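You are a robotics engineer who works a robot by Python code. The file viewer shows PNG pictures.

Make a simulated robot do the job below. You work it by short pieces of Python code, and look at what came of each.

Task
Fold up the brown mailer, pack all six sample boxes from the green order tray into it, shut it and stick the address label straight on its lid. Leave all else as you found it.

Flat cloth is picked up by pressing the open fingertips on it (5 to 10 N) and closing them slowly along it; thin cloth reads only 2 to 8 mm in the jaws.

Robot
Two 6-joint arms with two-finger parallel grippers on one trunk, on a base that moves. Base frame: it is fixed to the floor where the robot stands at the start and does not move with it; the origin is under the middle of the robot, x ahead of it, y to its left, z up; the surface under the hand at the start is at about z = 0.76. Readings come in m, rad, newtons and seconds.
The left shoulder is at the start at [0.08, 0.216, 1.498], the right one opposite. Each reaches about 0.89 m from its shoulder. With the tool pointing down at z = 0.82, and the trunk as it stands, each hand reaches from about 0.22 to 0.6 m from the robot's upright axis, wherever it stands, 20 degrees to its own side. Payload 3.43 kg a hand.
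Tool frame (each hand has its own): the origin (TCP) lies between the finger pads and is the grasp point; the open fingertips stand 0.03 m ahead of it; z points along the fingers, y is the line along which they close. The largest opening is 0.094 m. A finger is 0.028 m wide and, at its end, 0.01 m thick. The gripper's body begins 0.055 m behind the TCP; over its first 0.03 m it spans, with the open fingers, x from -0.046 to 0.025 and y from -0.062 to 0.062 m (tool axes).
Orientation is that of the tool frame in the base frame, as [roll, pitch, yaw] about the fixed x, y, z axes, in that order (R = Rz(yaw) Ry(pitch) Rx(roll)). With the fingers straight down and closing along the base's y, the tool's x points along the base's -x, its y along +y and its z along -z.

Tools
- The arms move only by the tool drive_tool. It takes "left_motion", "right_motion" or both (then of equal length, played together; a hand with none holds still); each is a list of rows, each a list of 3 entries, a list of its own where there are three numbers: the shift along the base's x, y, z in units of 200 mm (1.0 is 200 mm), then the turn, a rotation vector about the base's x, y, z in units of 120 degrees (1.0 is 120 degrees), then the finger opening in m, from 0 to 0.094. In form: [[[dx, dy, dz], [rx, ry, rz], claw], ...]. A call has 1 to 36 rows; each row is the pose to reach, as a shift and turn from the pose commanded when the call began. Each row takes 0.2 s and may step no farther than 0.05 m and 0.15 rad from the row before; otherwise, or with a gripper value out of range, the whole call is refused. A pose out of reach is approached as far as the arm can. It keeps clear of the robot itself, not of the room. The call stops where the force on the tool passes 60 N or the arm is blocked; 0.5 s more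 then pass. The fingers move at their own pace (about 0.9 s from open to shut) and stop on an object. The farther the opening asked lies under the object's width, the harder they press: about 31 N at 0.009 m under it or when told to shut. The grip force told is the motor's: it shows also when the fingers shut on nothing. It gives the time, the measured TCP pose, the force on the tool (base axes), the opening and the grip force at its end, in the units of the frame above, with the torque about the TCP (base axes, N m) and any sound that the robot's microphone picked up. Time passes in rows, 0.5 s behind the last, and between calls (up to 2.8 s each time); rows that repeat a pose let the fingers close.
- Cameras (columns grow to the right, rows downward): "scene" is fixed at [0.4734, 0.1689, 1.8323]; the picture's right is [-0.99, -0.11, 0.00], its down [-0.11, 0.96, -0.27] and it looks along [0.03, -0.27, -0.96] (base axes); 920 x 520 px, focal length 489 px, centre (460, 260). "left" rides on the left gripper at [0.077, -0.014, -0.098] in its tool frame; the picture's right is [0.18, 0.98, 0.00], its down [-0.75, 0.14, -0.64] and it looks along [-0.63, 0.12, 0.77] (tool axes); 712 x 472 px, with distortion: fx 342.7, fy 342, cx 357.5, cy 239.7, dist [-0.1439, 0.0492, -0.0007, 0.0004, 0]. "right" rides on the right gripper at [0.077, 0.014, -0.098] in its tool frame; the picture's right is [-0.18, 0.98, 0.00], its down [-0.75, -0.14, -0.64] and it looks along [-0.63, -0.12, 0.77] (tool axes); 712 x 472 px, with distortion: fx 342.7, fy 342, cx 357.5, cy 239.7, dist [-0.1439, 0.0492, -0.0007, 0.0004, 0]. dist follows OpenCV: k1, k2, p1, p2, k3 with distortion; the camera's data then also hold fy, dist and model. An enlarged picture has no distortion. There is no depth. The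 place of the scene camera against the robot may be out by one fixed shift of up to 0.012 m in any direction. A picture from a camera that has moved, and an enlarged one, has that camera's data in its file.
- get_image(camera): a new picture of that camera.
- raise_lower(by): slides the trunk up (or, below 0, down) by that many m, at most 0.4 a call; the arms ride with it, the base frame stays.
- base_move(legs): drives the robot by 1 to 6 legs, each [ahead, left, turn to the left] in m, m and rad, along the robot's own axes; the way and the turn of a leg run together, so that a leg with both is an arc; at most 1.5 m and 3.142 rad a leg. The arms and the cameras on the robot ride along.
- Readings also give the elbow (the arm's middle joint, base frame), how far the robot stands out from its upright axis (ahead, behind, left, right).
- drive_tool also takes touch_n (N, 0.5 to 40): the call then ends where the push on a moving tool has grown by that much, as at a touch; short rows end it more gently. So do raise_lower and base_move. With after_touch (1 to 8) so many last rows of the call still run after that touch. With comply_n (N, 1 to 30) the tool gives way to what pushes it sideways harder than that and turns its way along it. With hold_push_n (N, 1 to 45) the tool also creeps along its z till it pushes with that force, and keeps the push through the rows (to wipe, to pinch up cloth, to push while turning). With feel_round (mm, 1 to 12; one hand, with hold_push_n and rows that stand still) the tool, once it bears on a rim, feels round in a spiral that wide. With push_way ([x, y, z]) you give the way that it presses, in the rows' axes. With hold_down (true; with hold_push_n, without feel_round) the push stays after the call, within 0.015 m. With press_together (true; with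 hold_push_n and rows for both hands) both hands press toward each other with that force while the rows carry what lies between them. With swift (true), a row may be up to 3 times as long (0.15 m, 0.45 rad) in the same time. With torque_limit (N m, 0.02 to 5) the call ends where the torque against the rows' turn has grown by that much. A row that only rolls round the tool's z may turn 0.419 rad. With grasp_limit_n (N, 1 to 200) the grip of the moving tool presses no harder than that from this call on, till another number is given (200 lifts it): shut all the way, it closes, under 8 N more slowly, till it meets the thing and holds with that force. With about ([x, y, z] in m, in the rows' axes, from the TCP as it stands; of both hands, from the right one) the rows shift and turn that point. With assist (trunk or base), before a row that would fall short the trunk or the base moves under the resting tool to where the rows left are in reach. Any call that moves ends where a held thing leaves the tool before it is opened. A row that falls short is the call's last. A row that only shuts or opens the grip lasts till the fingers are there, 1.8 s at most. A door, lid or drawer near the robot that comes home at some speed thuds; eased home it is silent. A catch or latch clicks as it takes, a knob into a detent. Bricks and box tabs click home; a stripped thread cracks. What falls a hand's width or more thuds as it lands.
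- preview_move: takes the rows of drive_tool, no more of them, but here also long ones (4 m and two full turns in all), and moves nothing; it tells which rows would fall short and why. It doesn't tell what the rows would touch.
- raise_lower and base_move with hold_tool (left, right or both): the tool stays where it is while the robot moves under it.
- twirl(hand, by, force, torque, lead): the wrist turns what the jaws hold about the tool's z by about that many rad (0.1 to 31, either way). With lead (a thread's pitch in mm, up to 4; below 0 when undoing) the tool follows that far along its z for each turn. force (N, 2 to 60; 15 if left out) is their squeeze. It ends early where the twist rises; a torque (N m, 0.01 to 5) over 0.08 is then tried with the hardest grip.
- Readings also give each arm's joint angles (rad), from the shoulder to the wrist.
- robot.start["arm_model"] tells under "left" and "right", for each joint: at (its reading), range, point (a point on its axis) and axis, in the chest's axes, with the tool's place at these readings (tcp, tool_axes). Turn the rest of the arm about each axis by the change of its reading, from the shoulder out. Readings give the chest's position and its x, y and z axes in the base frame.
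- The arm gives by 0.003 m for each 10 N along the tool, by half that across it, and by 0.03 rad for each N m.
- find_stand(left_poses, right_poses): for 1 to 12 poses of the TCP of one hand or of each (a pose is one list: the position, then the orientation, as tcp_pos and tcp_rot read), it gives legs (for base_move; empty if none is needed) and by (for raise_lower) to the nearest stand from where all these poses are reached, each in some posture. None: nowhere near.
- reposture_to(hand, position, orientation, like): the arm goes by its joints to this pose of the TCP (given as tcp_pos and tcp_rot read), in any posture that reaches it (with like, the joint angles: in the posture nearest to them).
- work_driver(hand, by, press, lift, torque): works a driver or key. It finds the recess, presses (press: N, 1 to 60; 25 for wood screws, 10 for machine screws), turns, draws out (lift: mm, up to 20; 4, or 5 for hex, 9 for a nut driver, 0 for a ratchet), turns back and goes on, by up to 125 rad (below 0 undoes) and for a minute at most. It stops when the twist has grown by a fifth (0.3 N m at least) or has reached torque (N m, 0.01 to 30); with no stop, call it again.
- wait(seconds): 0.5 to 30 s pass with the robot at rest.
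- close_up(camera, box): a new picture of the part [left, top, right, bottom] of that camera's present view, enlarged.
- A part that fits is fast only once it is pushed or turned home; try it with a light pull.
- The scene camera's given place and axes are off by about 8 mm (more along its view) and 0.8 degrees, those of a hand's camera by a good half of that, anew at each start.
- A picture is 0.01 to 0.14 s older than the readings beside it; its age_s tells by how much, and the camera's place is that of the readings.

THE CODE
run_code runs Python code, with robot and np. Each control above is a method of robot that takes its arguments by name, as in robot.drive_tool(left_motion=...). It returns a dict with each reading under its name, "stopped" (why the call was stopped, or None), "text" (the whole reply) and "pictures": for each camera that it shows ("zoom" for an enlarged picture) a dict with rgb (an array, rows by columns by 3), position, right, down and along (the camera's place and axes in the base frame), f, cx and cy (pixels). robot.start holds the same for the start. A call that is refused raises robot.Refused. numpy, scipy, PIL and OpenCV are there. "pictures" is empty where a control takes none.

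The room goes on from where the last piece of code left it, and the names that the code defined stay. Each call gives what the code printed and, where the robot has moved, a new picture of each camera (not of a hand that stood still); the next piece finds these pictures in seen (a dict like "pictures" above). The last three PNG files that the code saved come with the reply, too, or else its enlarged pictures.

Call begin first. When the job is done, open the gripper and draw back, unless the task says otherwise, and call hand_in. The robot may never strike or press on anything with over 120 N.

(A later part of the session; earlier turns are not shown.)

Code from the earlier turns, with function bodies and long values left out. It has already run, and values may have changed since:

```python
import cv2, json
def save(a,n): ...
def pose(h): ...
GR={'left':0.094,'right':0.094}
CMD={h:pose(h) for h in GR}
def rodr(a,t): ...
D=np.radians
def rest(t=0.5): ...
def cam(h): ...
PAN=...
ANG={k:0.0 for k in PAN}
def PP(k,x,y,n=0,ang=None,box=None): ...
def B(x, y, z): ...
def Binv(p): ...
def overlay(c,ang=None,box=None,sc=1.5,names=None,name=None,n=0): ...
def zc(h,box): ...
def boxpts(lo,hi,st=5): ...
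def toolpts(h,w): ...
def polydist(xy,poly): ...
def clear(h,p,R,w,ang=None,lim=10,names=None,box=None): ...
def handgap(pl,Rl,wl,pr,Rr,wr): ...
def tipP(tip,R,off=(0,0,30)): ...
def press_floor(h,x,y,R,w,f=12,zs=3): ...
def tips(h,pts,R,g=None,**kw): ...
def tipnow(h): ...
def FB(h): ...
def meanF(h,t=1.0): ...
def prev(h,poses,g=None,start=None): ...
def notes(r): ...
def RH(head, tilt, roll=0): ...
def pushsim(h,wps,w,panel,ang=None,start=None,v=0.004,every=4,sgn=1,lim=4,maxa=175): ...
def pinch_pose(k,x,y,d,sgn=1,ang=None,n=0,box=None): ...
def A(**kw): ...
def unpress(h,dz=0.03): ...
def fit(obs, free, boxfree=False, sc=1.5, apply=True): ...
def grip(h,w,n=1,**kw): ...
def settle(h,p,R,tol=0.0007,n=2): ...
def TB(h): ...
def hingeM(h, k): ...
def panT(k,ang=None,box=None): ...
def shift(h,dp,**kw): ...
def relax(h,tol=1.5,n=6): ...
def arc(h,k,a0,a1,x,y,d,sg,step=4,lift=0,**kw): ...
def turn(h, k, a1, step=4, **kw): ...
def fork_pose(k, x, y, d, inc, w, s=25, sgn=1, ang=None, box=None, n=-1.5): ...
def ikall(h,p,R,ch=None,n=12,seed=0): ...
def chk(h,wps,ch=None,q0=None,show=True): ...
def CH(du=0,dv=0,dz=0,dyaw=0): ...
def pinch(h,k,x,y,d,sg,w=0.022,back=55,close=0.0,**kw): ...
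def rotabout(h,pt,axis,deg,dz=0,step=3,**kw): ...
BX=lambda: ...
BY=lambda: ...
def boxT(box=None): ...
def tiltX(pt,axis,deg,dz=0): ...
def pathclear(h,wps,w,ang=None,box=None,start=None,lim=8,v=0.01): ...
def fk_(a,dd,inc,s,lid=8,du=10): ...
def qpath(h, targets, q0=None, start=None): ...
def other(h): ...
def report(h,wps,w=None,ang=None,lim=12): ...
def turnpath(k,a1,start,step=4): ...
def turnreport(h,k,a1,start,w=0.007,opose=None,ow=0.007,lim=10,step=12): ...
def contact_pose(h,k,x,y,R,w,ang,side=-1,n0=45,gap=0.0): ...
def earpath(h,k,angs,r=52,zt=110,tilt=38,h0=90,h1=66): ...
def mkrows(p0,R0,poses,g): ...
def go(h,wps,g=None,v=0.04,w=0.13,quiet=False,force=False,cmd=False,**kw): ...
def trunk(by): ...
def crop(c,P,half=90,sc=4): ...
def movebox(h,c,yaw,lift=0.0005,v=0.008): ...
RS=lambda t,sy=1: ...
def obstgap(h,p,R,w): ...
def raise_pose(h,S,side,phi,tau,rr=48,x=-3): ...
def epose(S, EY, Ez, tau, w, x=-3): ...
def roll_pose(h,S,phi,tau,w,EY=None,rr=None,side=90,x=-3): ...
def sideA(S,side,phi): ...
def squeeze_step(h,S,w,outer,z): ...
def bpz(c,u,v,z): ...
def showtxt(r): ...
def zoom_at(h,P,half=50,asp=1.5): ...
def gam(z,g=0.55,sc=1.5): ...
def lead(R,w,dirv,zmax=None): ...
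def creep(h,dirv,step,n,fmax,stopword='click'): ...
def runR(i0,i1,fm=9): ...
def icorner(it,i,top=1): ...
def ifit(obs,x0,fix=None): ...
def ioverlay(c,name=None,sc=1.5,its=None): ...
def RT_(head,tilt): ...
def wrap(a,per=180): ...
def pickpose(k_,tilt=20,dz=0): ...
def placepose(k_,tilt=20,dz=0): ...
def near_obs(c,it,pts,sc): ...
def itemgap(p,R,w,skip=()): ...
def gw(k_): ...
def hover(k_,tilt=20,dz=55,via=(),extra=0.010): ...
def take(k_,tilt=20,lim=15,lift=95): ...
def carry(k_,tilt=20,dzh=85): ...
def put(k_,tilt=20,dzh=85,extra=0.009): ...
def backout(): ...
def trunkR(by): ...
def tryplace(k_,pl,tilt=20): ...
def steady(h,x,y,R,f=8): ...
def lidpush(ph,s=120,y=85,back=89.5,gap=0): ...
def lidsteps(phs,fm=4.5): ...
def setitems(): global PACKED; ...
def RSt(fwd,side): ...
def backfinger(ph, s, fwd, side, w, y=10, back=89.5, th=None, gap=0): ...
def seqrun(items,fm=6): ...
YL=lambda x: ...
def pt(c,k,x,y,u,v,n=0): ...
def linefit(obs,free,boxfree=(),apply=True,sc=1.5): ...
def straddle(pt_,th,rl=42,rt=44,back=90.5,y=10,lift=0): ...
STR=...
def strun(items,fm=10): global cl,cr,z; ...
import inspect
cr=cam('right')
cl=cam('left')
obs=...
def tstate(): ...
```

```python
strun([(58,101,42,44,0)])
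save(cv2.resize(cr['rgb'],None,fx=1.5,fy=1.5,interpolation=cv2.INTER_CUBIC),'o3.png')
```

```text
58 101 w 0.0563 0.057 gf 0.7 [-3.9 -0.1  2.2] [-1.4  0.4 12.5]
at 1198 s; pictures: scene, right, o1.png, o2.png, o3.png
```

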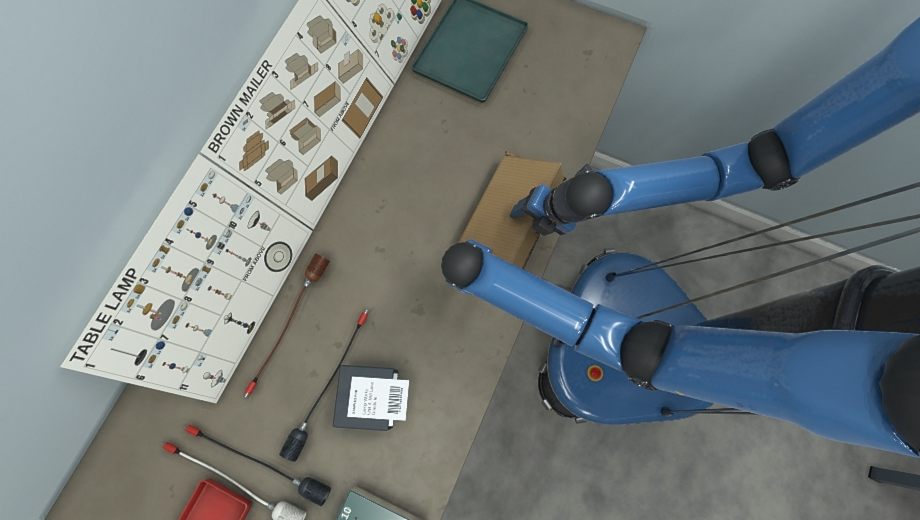

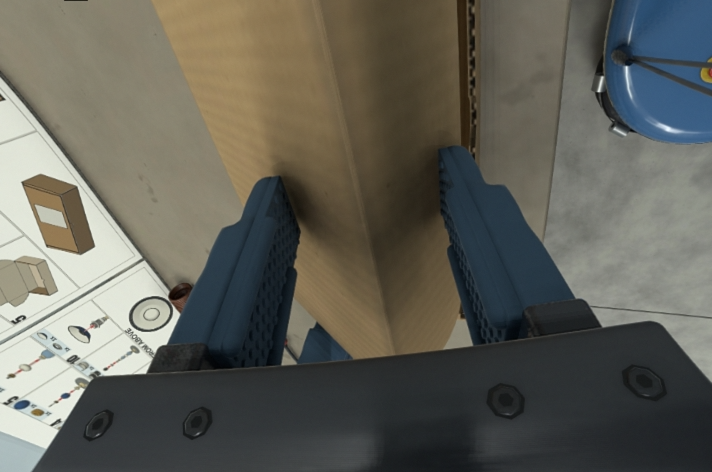

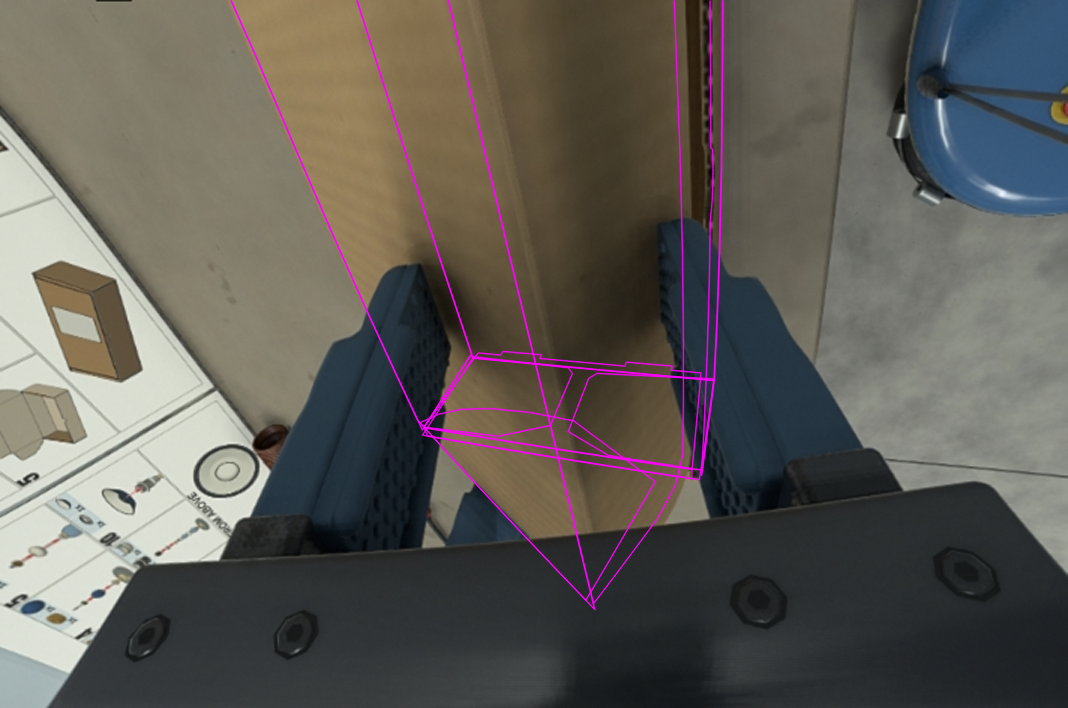

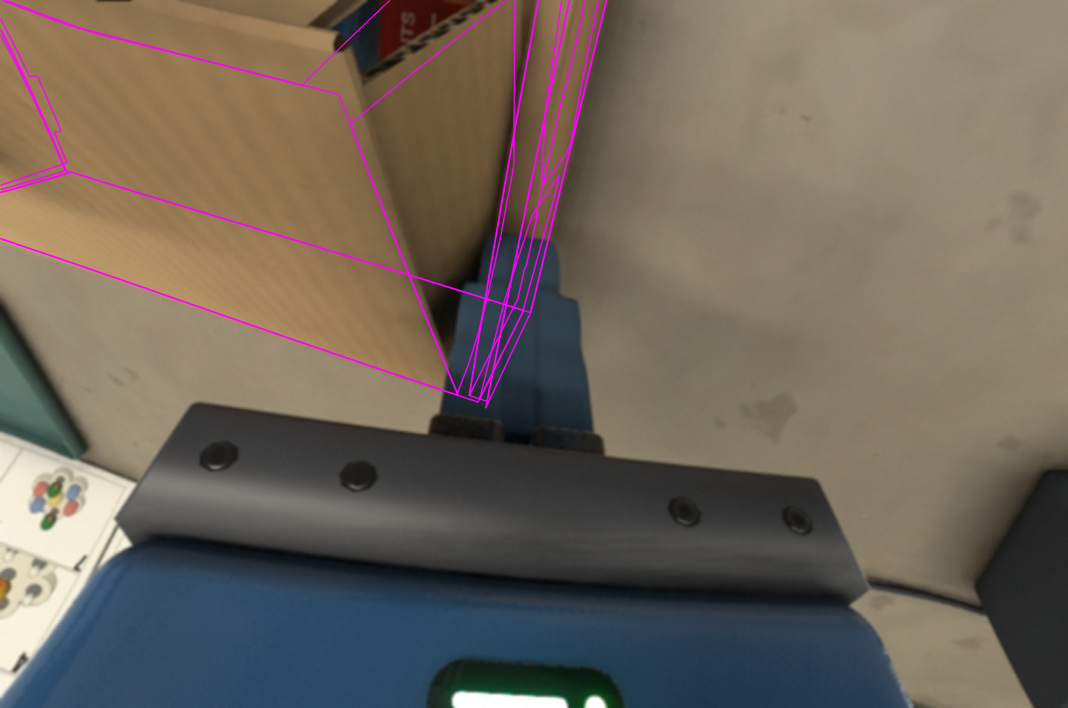

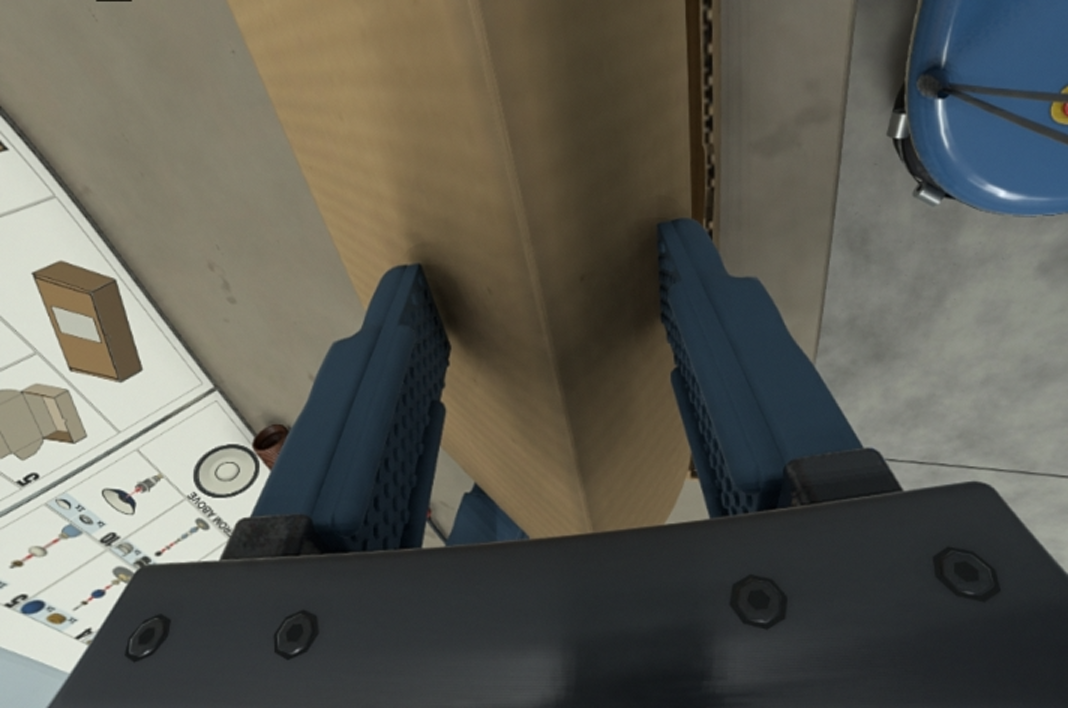

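```python
print(Binv(cr['position']).round(1))
obs=[(cr,'tuck',(348,-100),(348,100),-1.5,686,5),(cr,'tuck',(348,-100),(348,100),-1.5,692,210),
(cr,'lid',(285,-100),(285,100),0,472,0),(cr,'lid',(285,-100),(285,100),0,541,300),
(cr,'lid',(142,-100),(142,100),-1.5,229,0),(cr,'lid',(142,-100),(142,100),-1.5,358,300),
(cl,'lid',(285,-100),(285,100),0,335,42),(cl,'lid',(285,-100),(285,100),0,150,3),
(cl,'lid',(142,-100),(142,100),-1.5,5,240),(cl,'lid',(142,-100),(142,100),-1.5,400,370),
(cr,'front',(-143,-100),(-143,100),0,707,20),(cr,'front',(-143,-100),(-143,100),0,709,120)]
linefit(obs,['back','lid','tuck','front']);tstate()
strun([(61,101,42,44,0)])
save(cv2.resize(cr['rgb'],None,fx=1.5,fy=1.5,interpolation=cv2.INTER_CUBIC),'o3.png')
```

```text
[-87.  -60.1 218. ]
{'back': 92.5, 'lid': 56.6, 'tuck': 102.7, 'front': 89.8} {} res mm [-0.1  0.1 -1.3 -0.6 -0.9 -1.8  1.4  0.9 -0.1  2.  -0.1  0.1]
tilt 59.10097275256723 tuck 102.7028035104096 tip outer [-71.7  -0.   82.5] tip inner [-68.9  -0.   81.6] front top in [-73.7  -0.   68.5]
61 101 w 0.0563 0.0571 gf 1.4 [-2.4 -0.7  1.7] [-1.8  0.4 13. ]
at 1201 s; pictures: scene, right, o1.png, o2.png, o3.png
```

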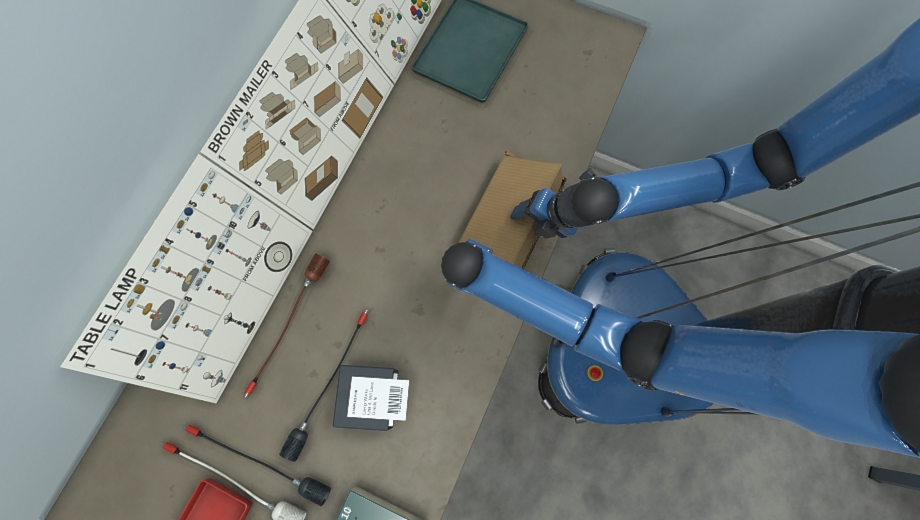

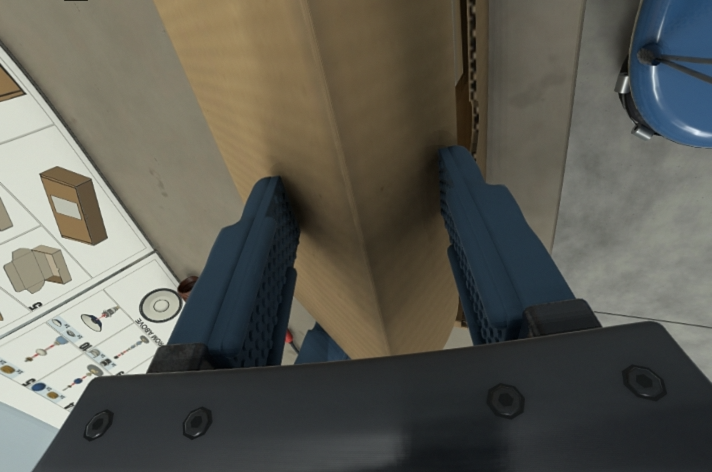

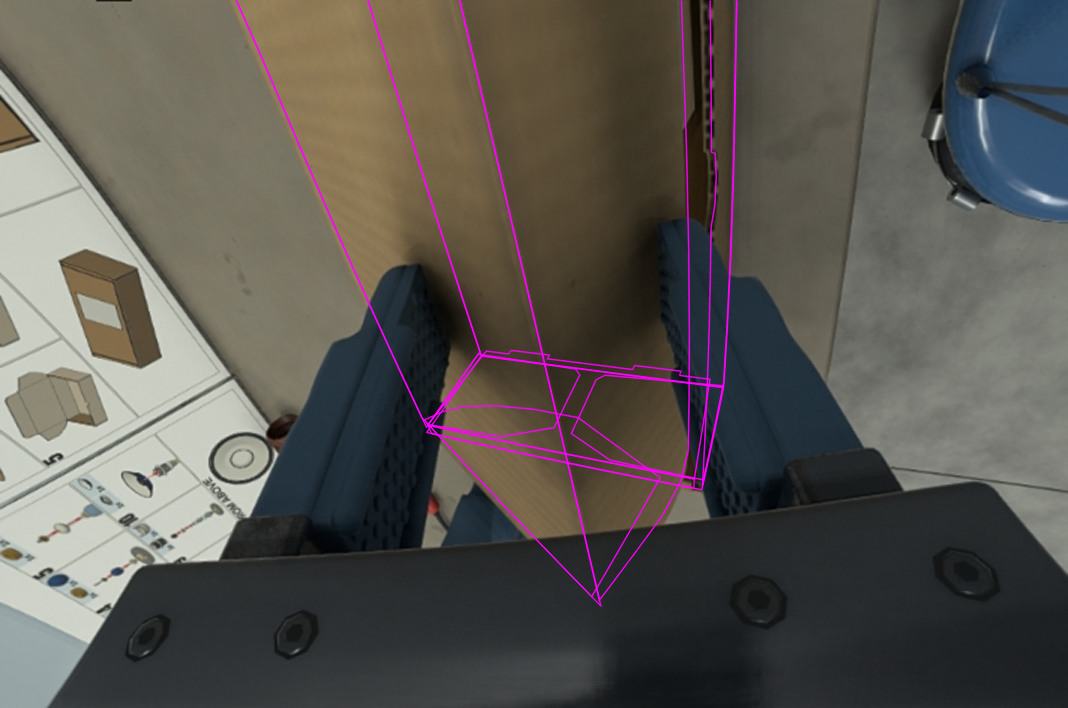

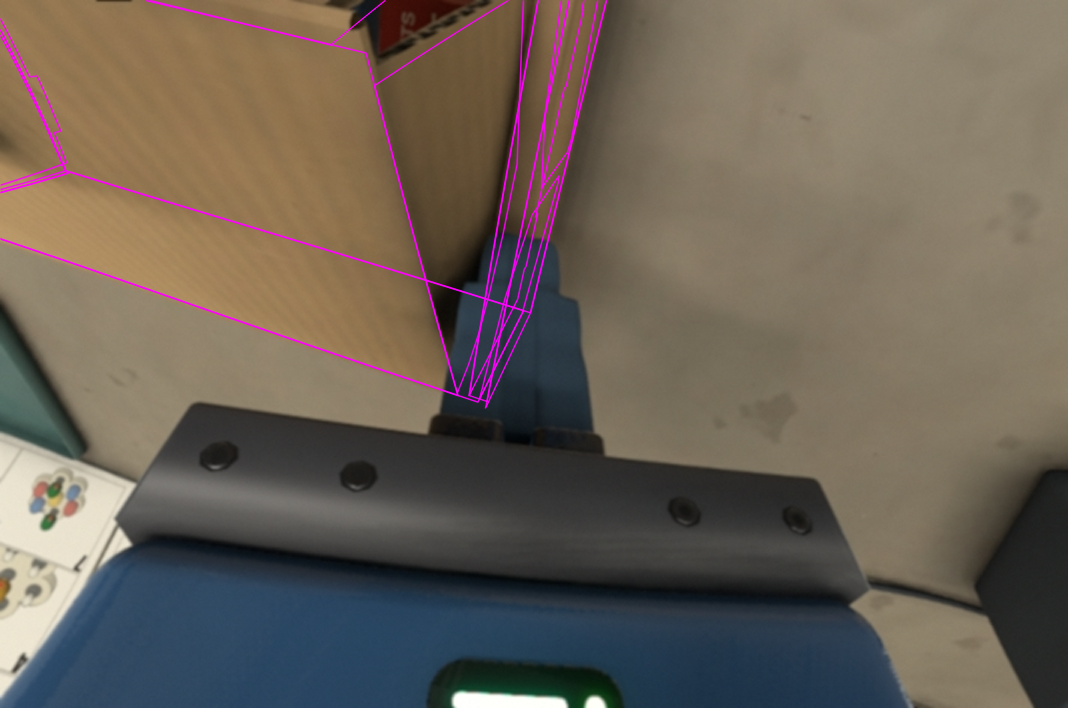

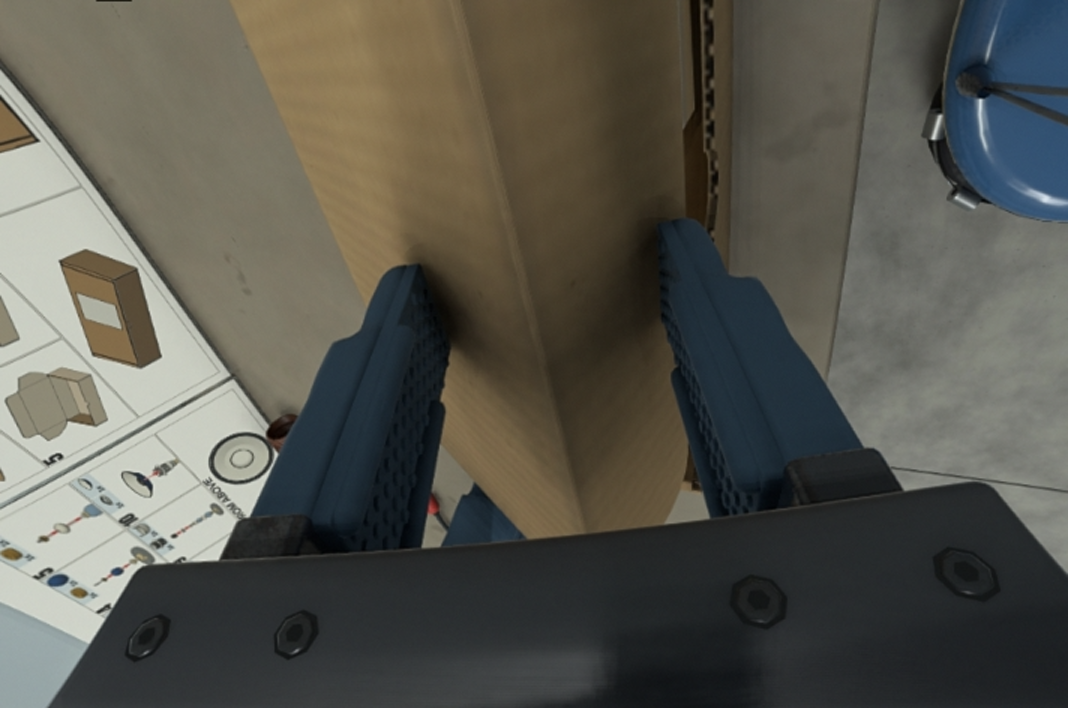

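```python
strun([(62.5,101,42,44,0),(64,101,42,44,0),(65.5,101,42,44,0)],fm=7)
save(cv2.resize(cr['rgb'],None,fx=1.5,fy=1.5,interpolation=cv2.INTER_CUBIC),'o2.png')
```

```text
62.5 101 w 0.0563 0.0567 gf 0.9 [-3.1  0.8  1.7] [-1.3  0.1 13. ]
64 101 w 0.0563 0.0573 gf 1.8 [-2.2  1.4  2.6] [-1.3 -0.4 12.8]
65.5 101 w 0.0563 0.057 gf 2.6 [-1.9 -0.1  1.9] [-1.5  0.3 13. ]
at 1204 s; pictures: scene, right, o1.png, o3.png, o2.png
```

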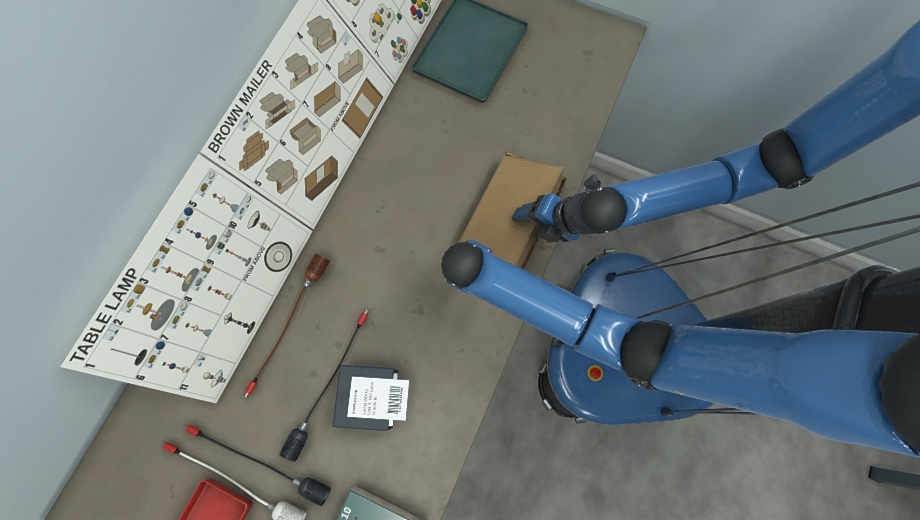

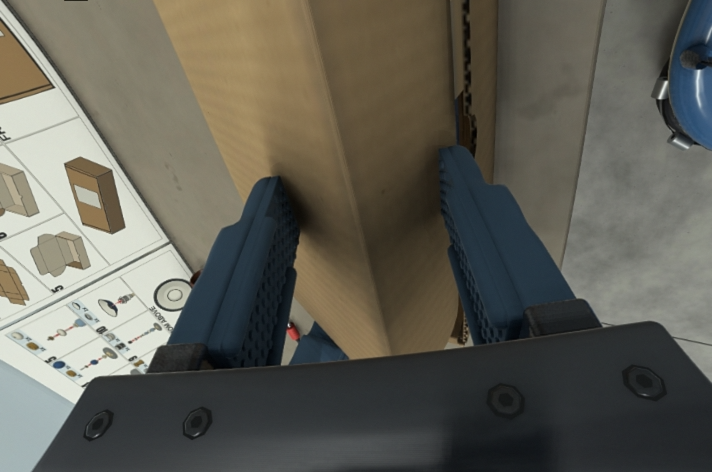

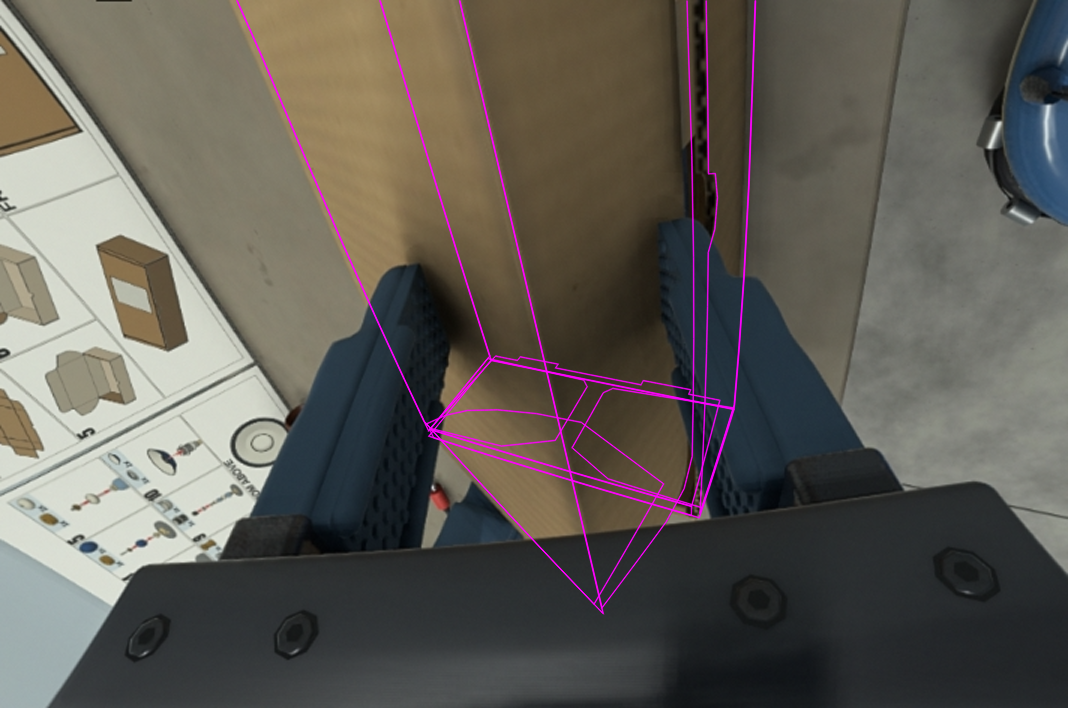

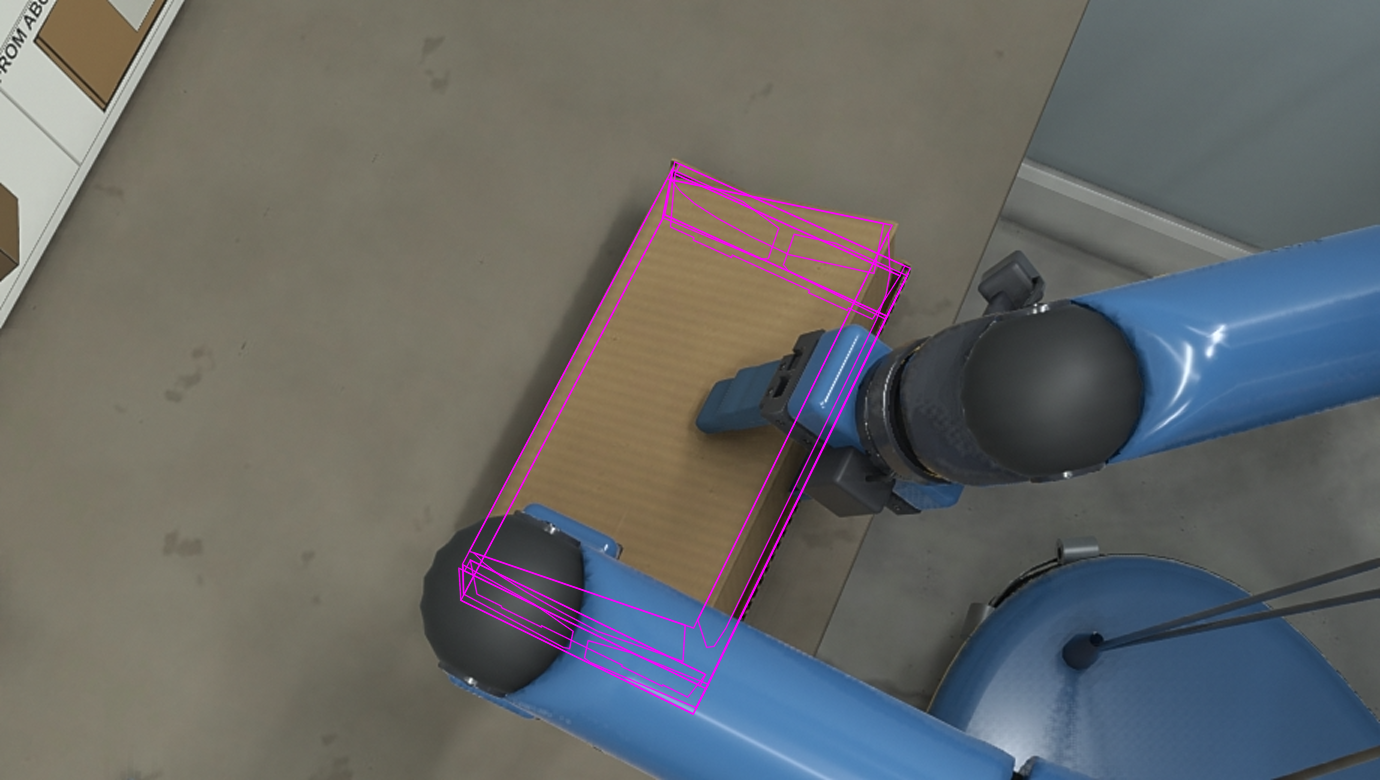

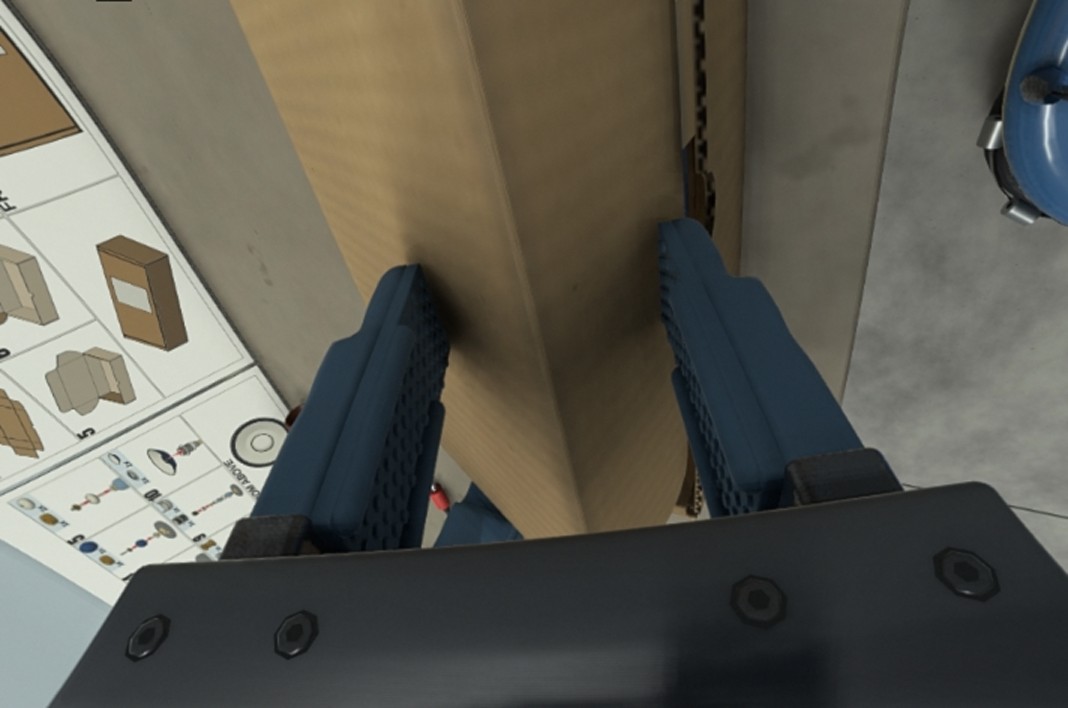

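```python
obs=[(cr,'tuck',(348,-100),(348,100),-1.5,676,5),(cr,'tuck',(348,-100),(348,100),-1.5,685,210),
(cr,'lid',(285,-100),(285,100),0,460,0),(cr,'lid',(285,-100),(285,100),0,530,300),
(cr,'lid',(142,-100),(142,100),-1.5,230,0),(cr,'lid',(142,-100),(142,100),-1.5,358,300),
(cr,'front',(-143,-100),(-143,100),0,699,20),(cr,'front',(-143,-100),(-143,100),0,702,120)]
linefit(obs,['back','lid','tuck','front']);tstate()
tp=toolpts('right',0.057);p,R=pose('right')
for k in ('f+','f-'):
    P=np.array([Binv(q) for q in tp[k]@R.T+p]);i=P[:,2].argmin();print(k,P[i].round(1),P[:,0].min().round(1),P[:,0].max().round(1))
for t in (67,68,69):
    (p,R),w_,fwd,a=straddle(t,101,42,44)
    for k in ('f+','f-'):
        P=np.array([Binv(q) for q in tp[k]@R.T+p]);i=P[:,2].argmin();print(t,round(fwd,1),k,P[i].round(1))
overlay(cr,name='o1.png');save(cv2.resize(cl['rgb'],None,fx=1.5,fy=1.5,interpolation=cv2.INTER_CUBIC),'o2.png')
```

```text
{'back': 88.0, 'lid': 68.6, 'tuck': 102.5, 'front': 91.1} {} res mm [-0.1  0.1  0.  -0.   0.9 -0.9 -0.1  0.1]
tilt 66.60803117418561 tuck 102.45218555425221 tip outer [-67.4   0.   63.7] tip inner [-64.4   0.   63.1] front top in [-72.2  -0.   68.5]
f+ [-75.   23.8  79.5] -119.2 -66.1
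f- [-15.8  23.9 110.9] -55.6 -6.9
67 29.1 f+ [-76.4  24.   76.5]
67 29.1 f- [-17.8  24.  109.1]
68 30.1 f+ [-76.5  24.   73.9]
68 30.1 f- [-18.5  24.  107.4]
69 31.1 f+ [-76.6  24.   71.2]
69 31.1 f- [-19.2  24.  105.8]
at 1204 s; pictures: o1.png, o2.png
```

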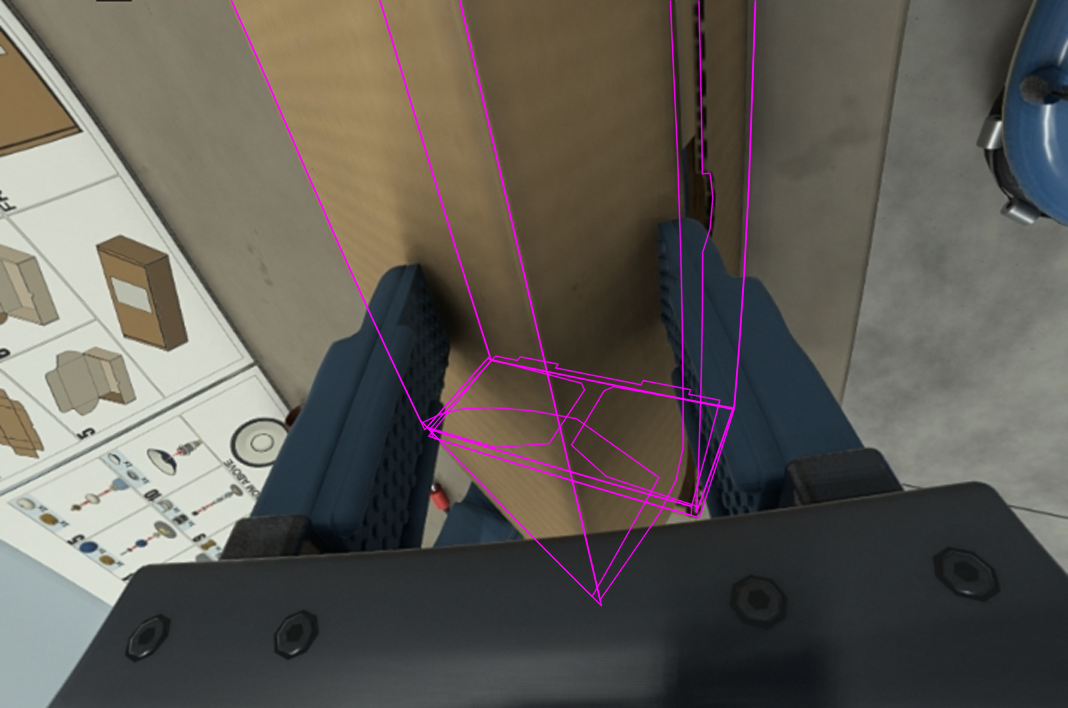

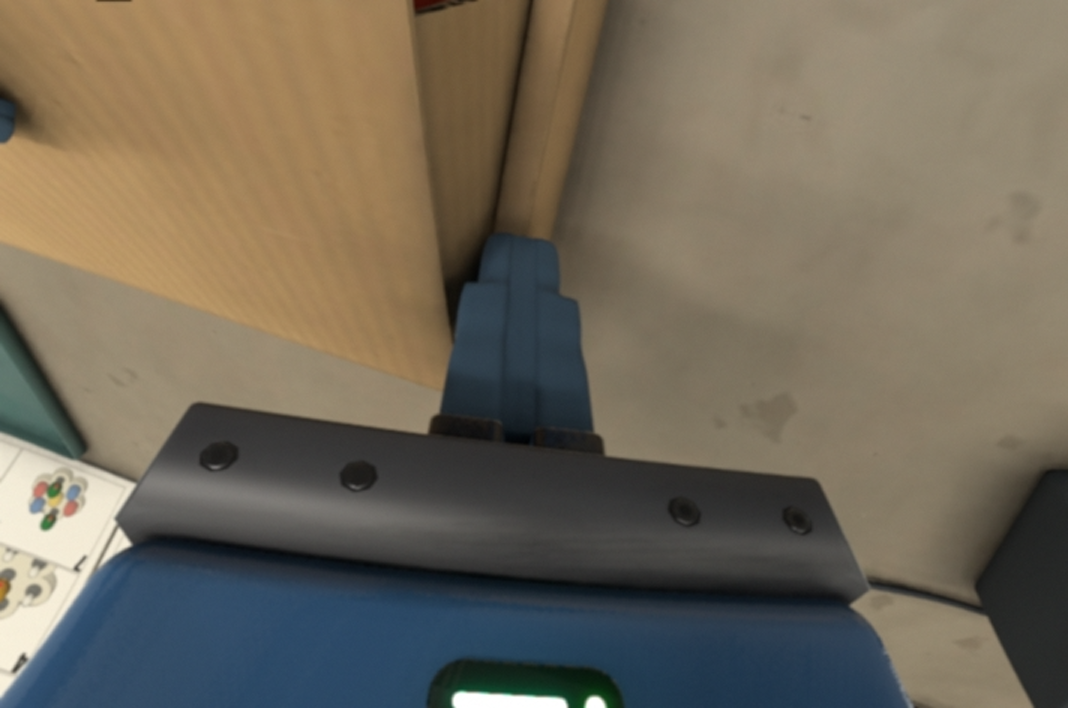

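```python
strun([(67.5,101,42,44,0)],fm=7)
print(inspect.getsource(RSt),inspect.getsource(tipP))
p,R=CMD['right'];w_=GR['right']
sg=1 if R[:,1]@BX()>0 else -1
piv=p+R[:,2]*0.03+R[:,1]*sg*w_/2
print(Binv(piv).round(1))
def farpose(piv,fwd,w_,side=0):
    R=RSt(fwd,side);sg=1 if R[:,1]@BX()>0 else -1
    return piv-R[:,2]*0.03-R[:,1]*sg*w_/2,R
print(farpose(piv,29.6,w_)[0]-p)
H0=B(74,Binv(piv)[1],68)
def arc(d): return H0+rodr(BY(),-D(d))@(piv-H0)
print([Binv(arc(d)).round(1) for d in (0,2,10,20,22)])
```

```text
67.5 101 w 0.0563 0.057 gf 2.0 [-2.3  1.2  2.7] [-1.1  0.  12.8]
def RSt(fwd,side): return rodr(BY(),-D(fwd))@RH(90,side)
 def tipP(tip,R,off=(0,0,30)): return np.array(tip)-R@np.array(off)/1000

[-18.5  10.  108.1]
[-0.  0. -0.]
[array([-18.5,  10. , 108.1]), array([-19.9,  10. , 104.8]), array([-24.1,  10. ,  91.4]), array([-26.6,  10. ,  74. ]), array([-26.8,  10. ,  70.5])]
at 1206 s; pictures: scene, right, o1.png, o2.png, o3.png
```

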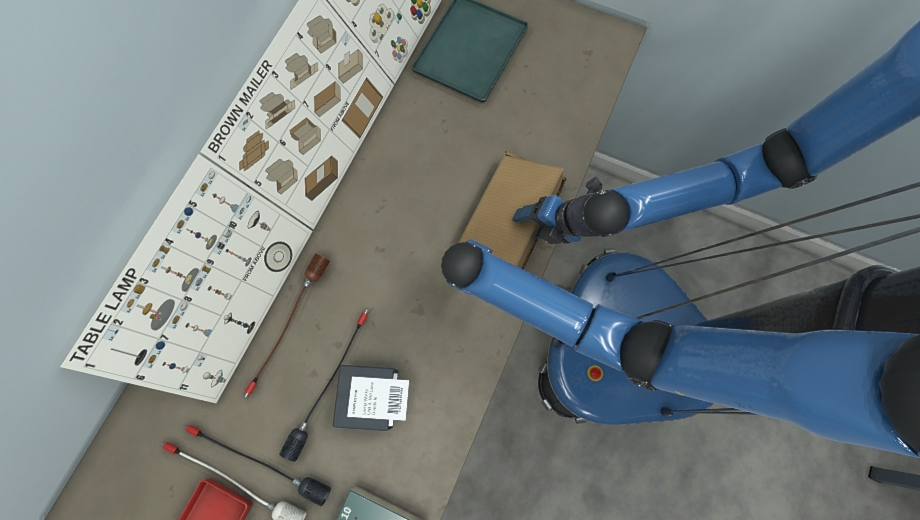

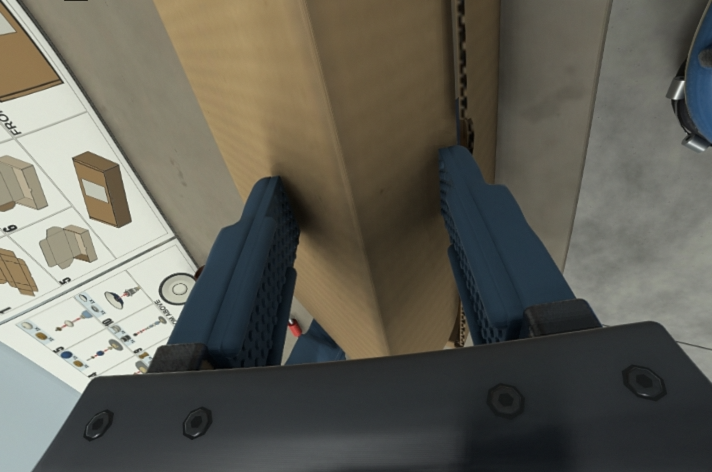

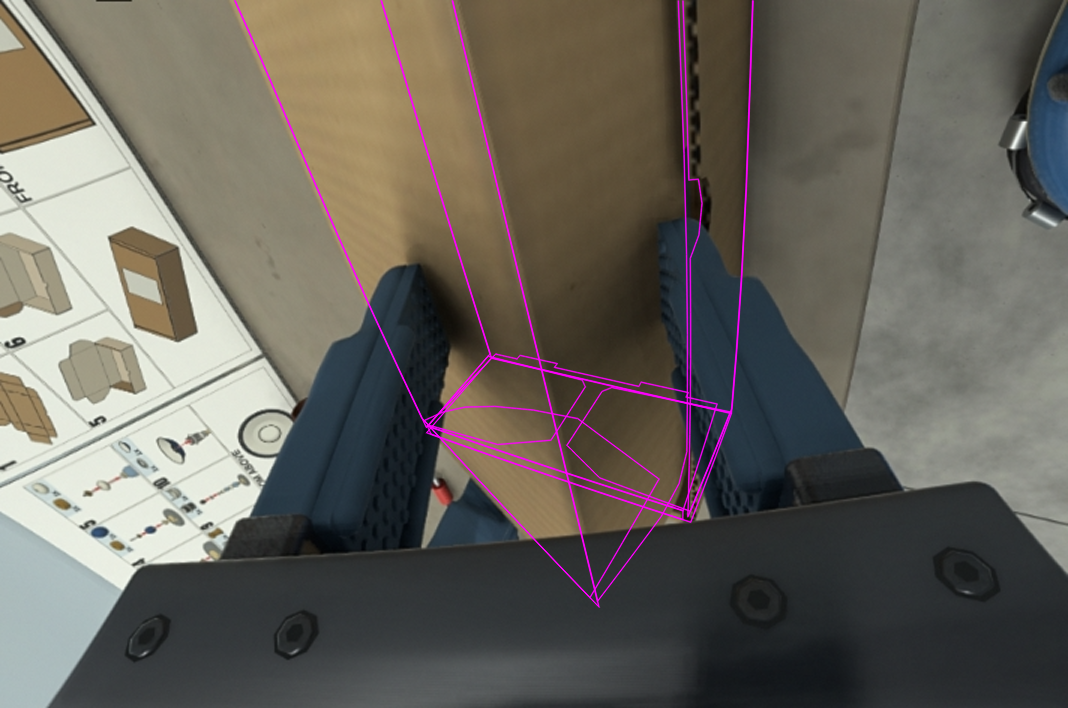

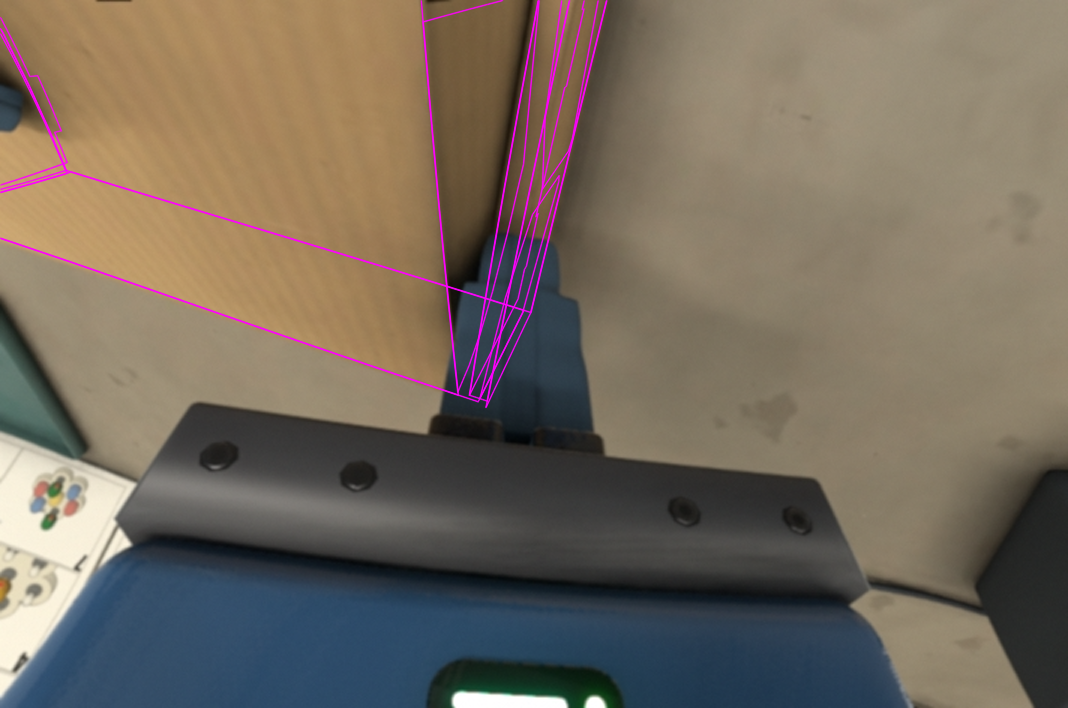

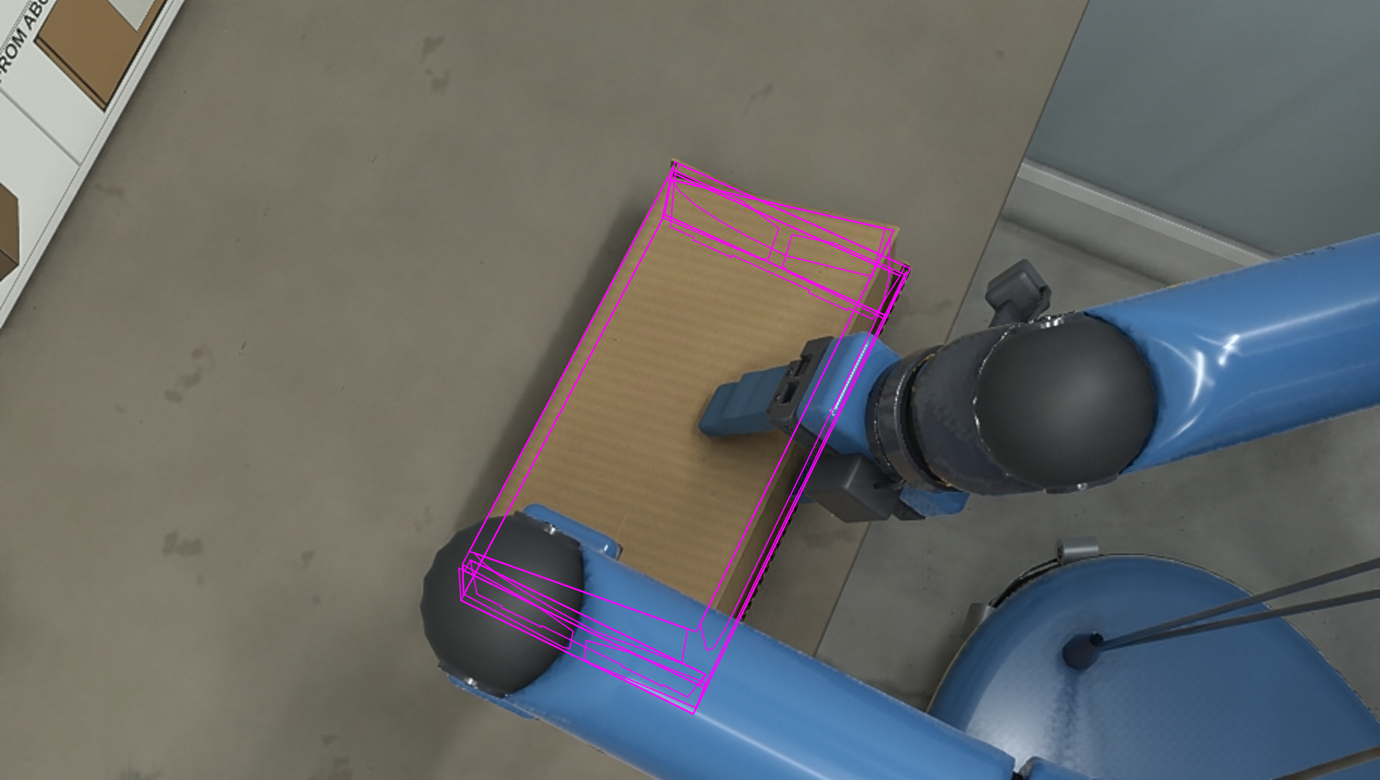

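```python
wps=[farpose(arc(d),f,w_) for d,f in ((0.3,25),(1,20),(1.5,15),(2,10),(2.5,5),(3,0))]
r=go('right',wps,v=0.006,w=0.035,cmd=True,quiet=True);r=rest(0.6);notes(r);print(FB('right').round(1),FB('left').round(1))
ANG.update(lid=71.5,back=90,tuck=97)
cr=cam('right');cl=cam('left');z=zc('scene',[420,110,600,310])
save(cv2.resize(cr['rgb'],None,fx=1.5,fy=1.5,interpolation=cv2.INTER_CUBIC),'o1.png');overlay(cr,name='o2.png');save(cv2.resize(z['rgb'],None,fx=1.5,fy=1.5,interpolation=cv2.INTER_CUBIC),'o3.png')
```

```text
[2.6 0.2 2.6] [-2.4  0.1 13.8]
at 1210 s; pictures: scene, right, o1.png, o2.png, o3.png
```

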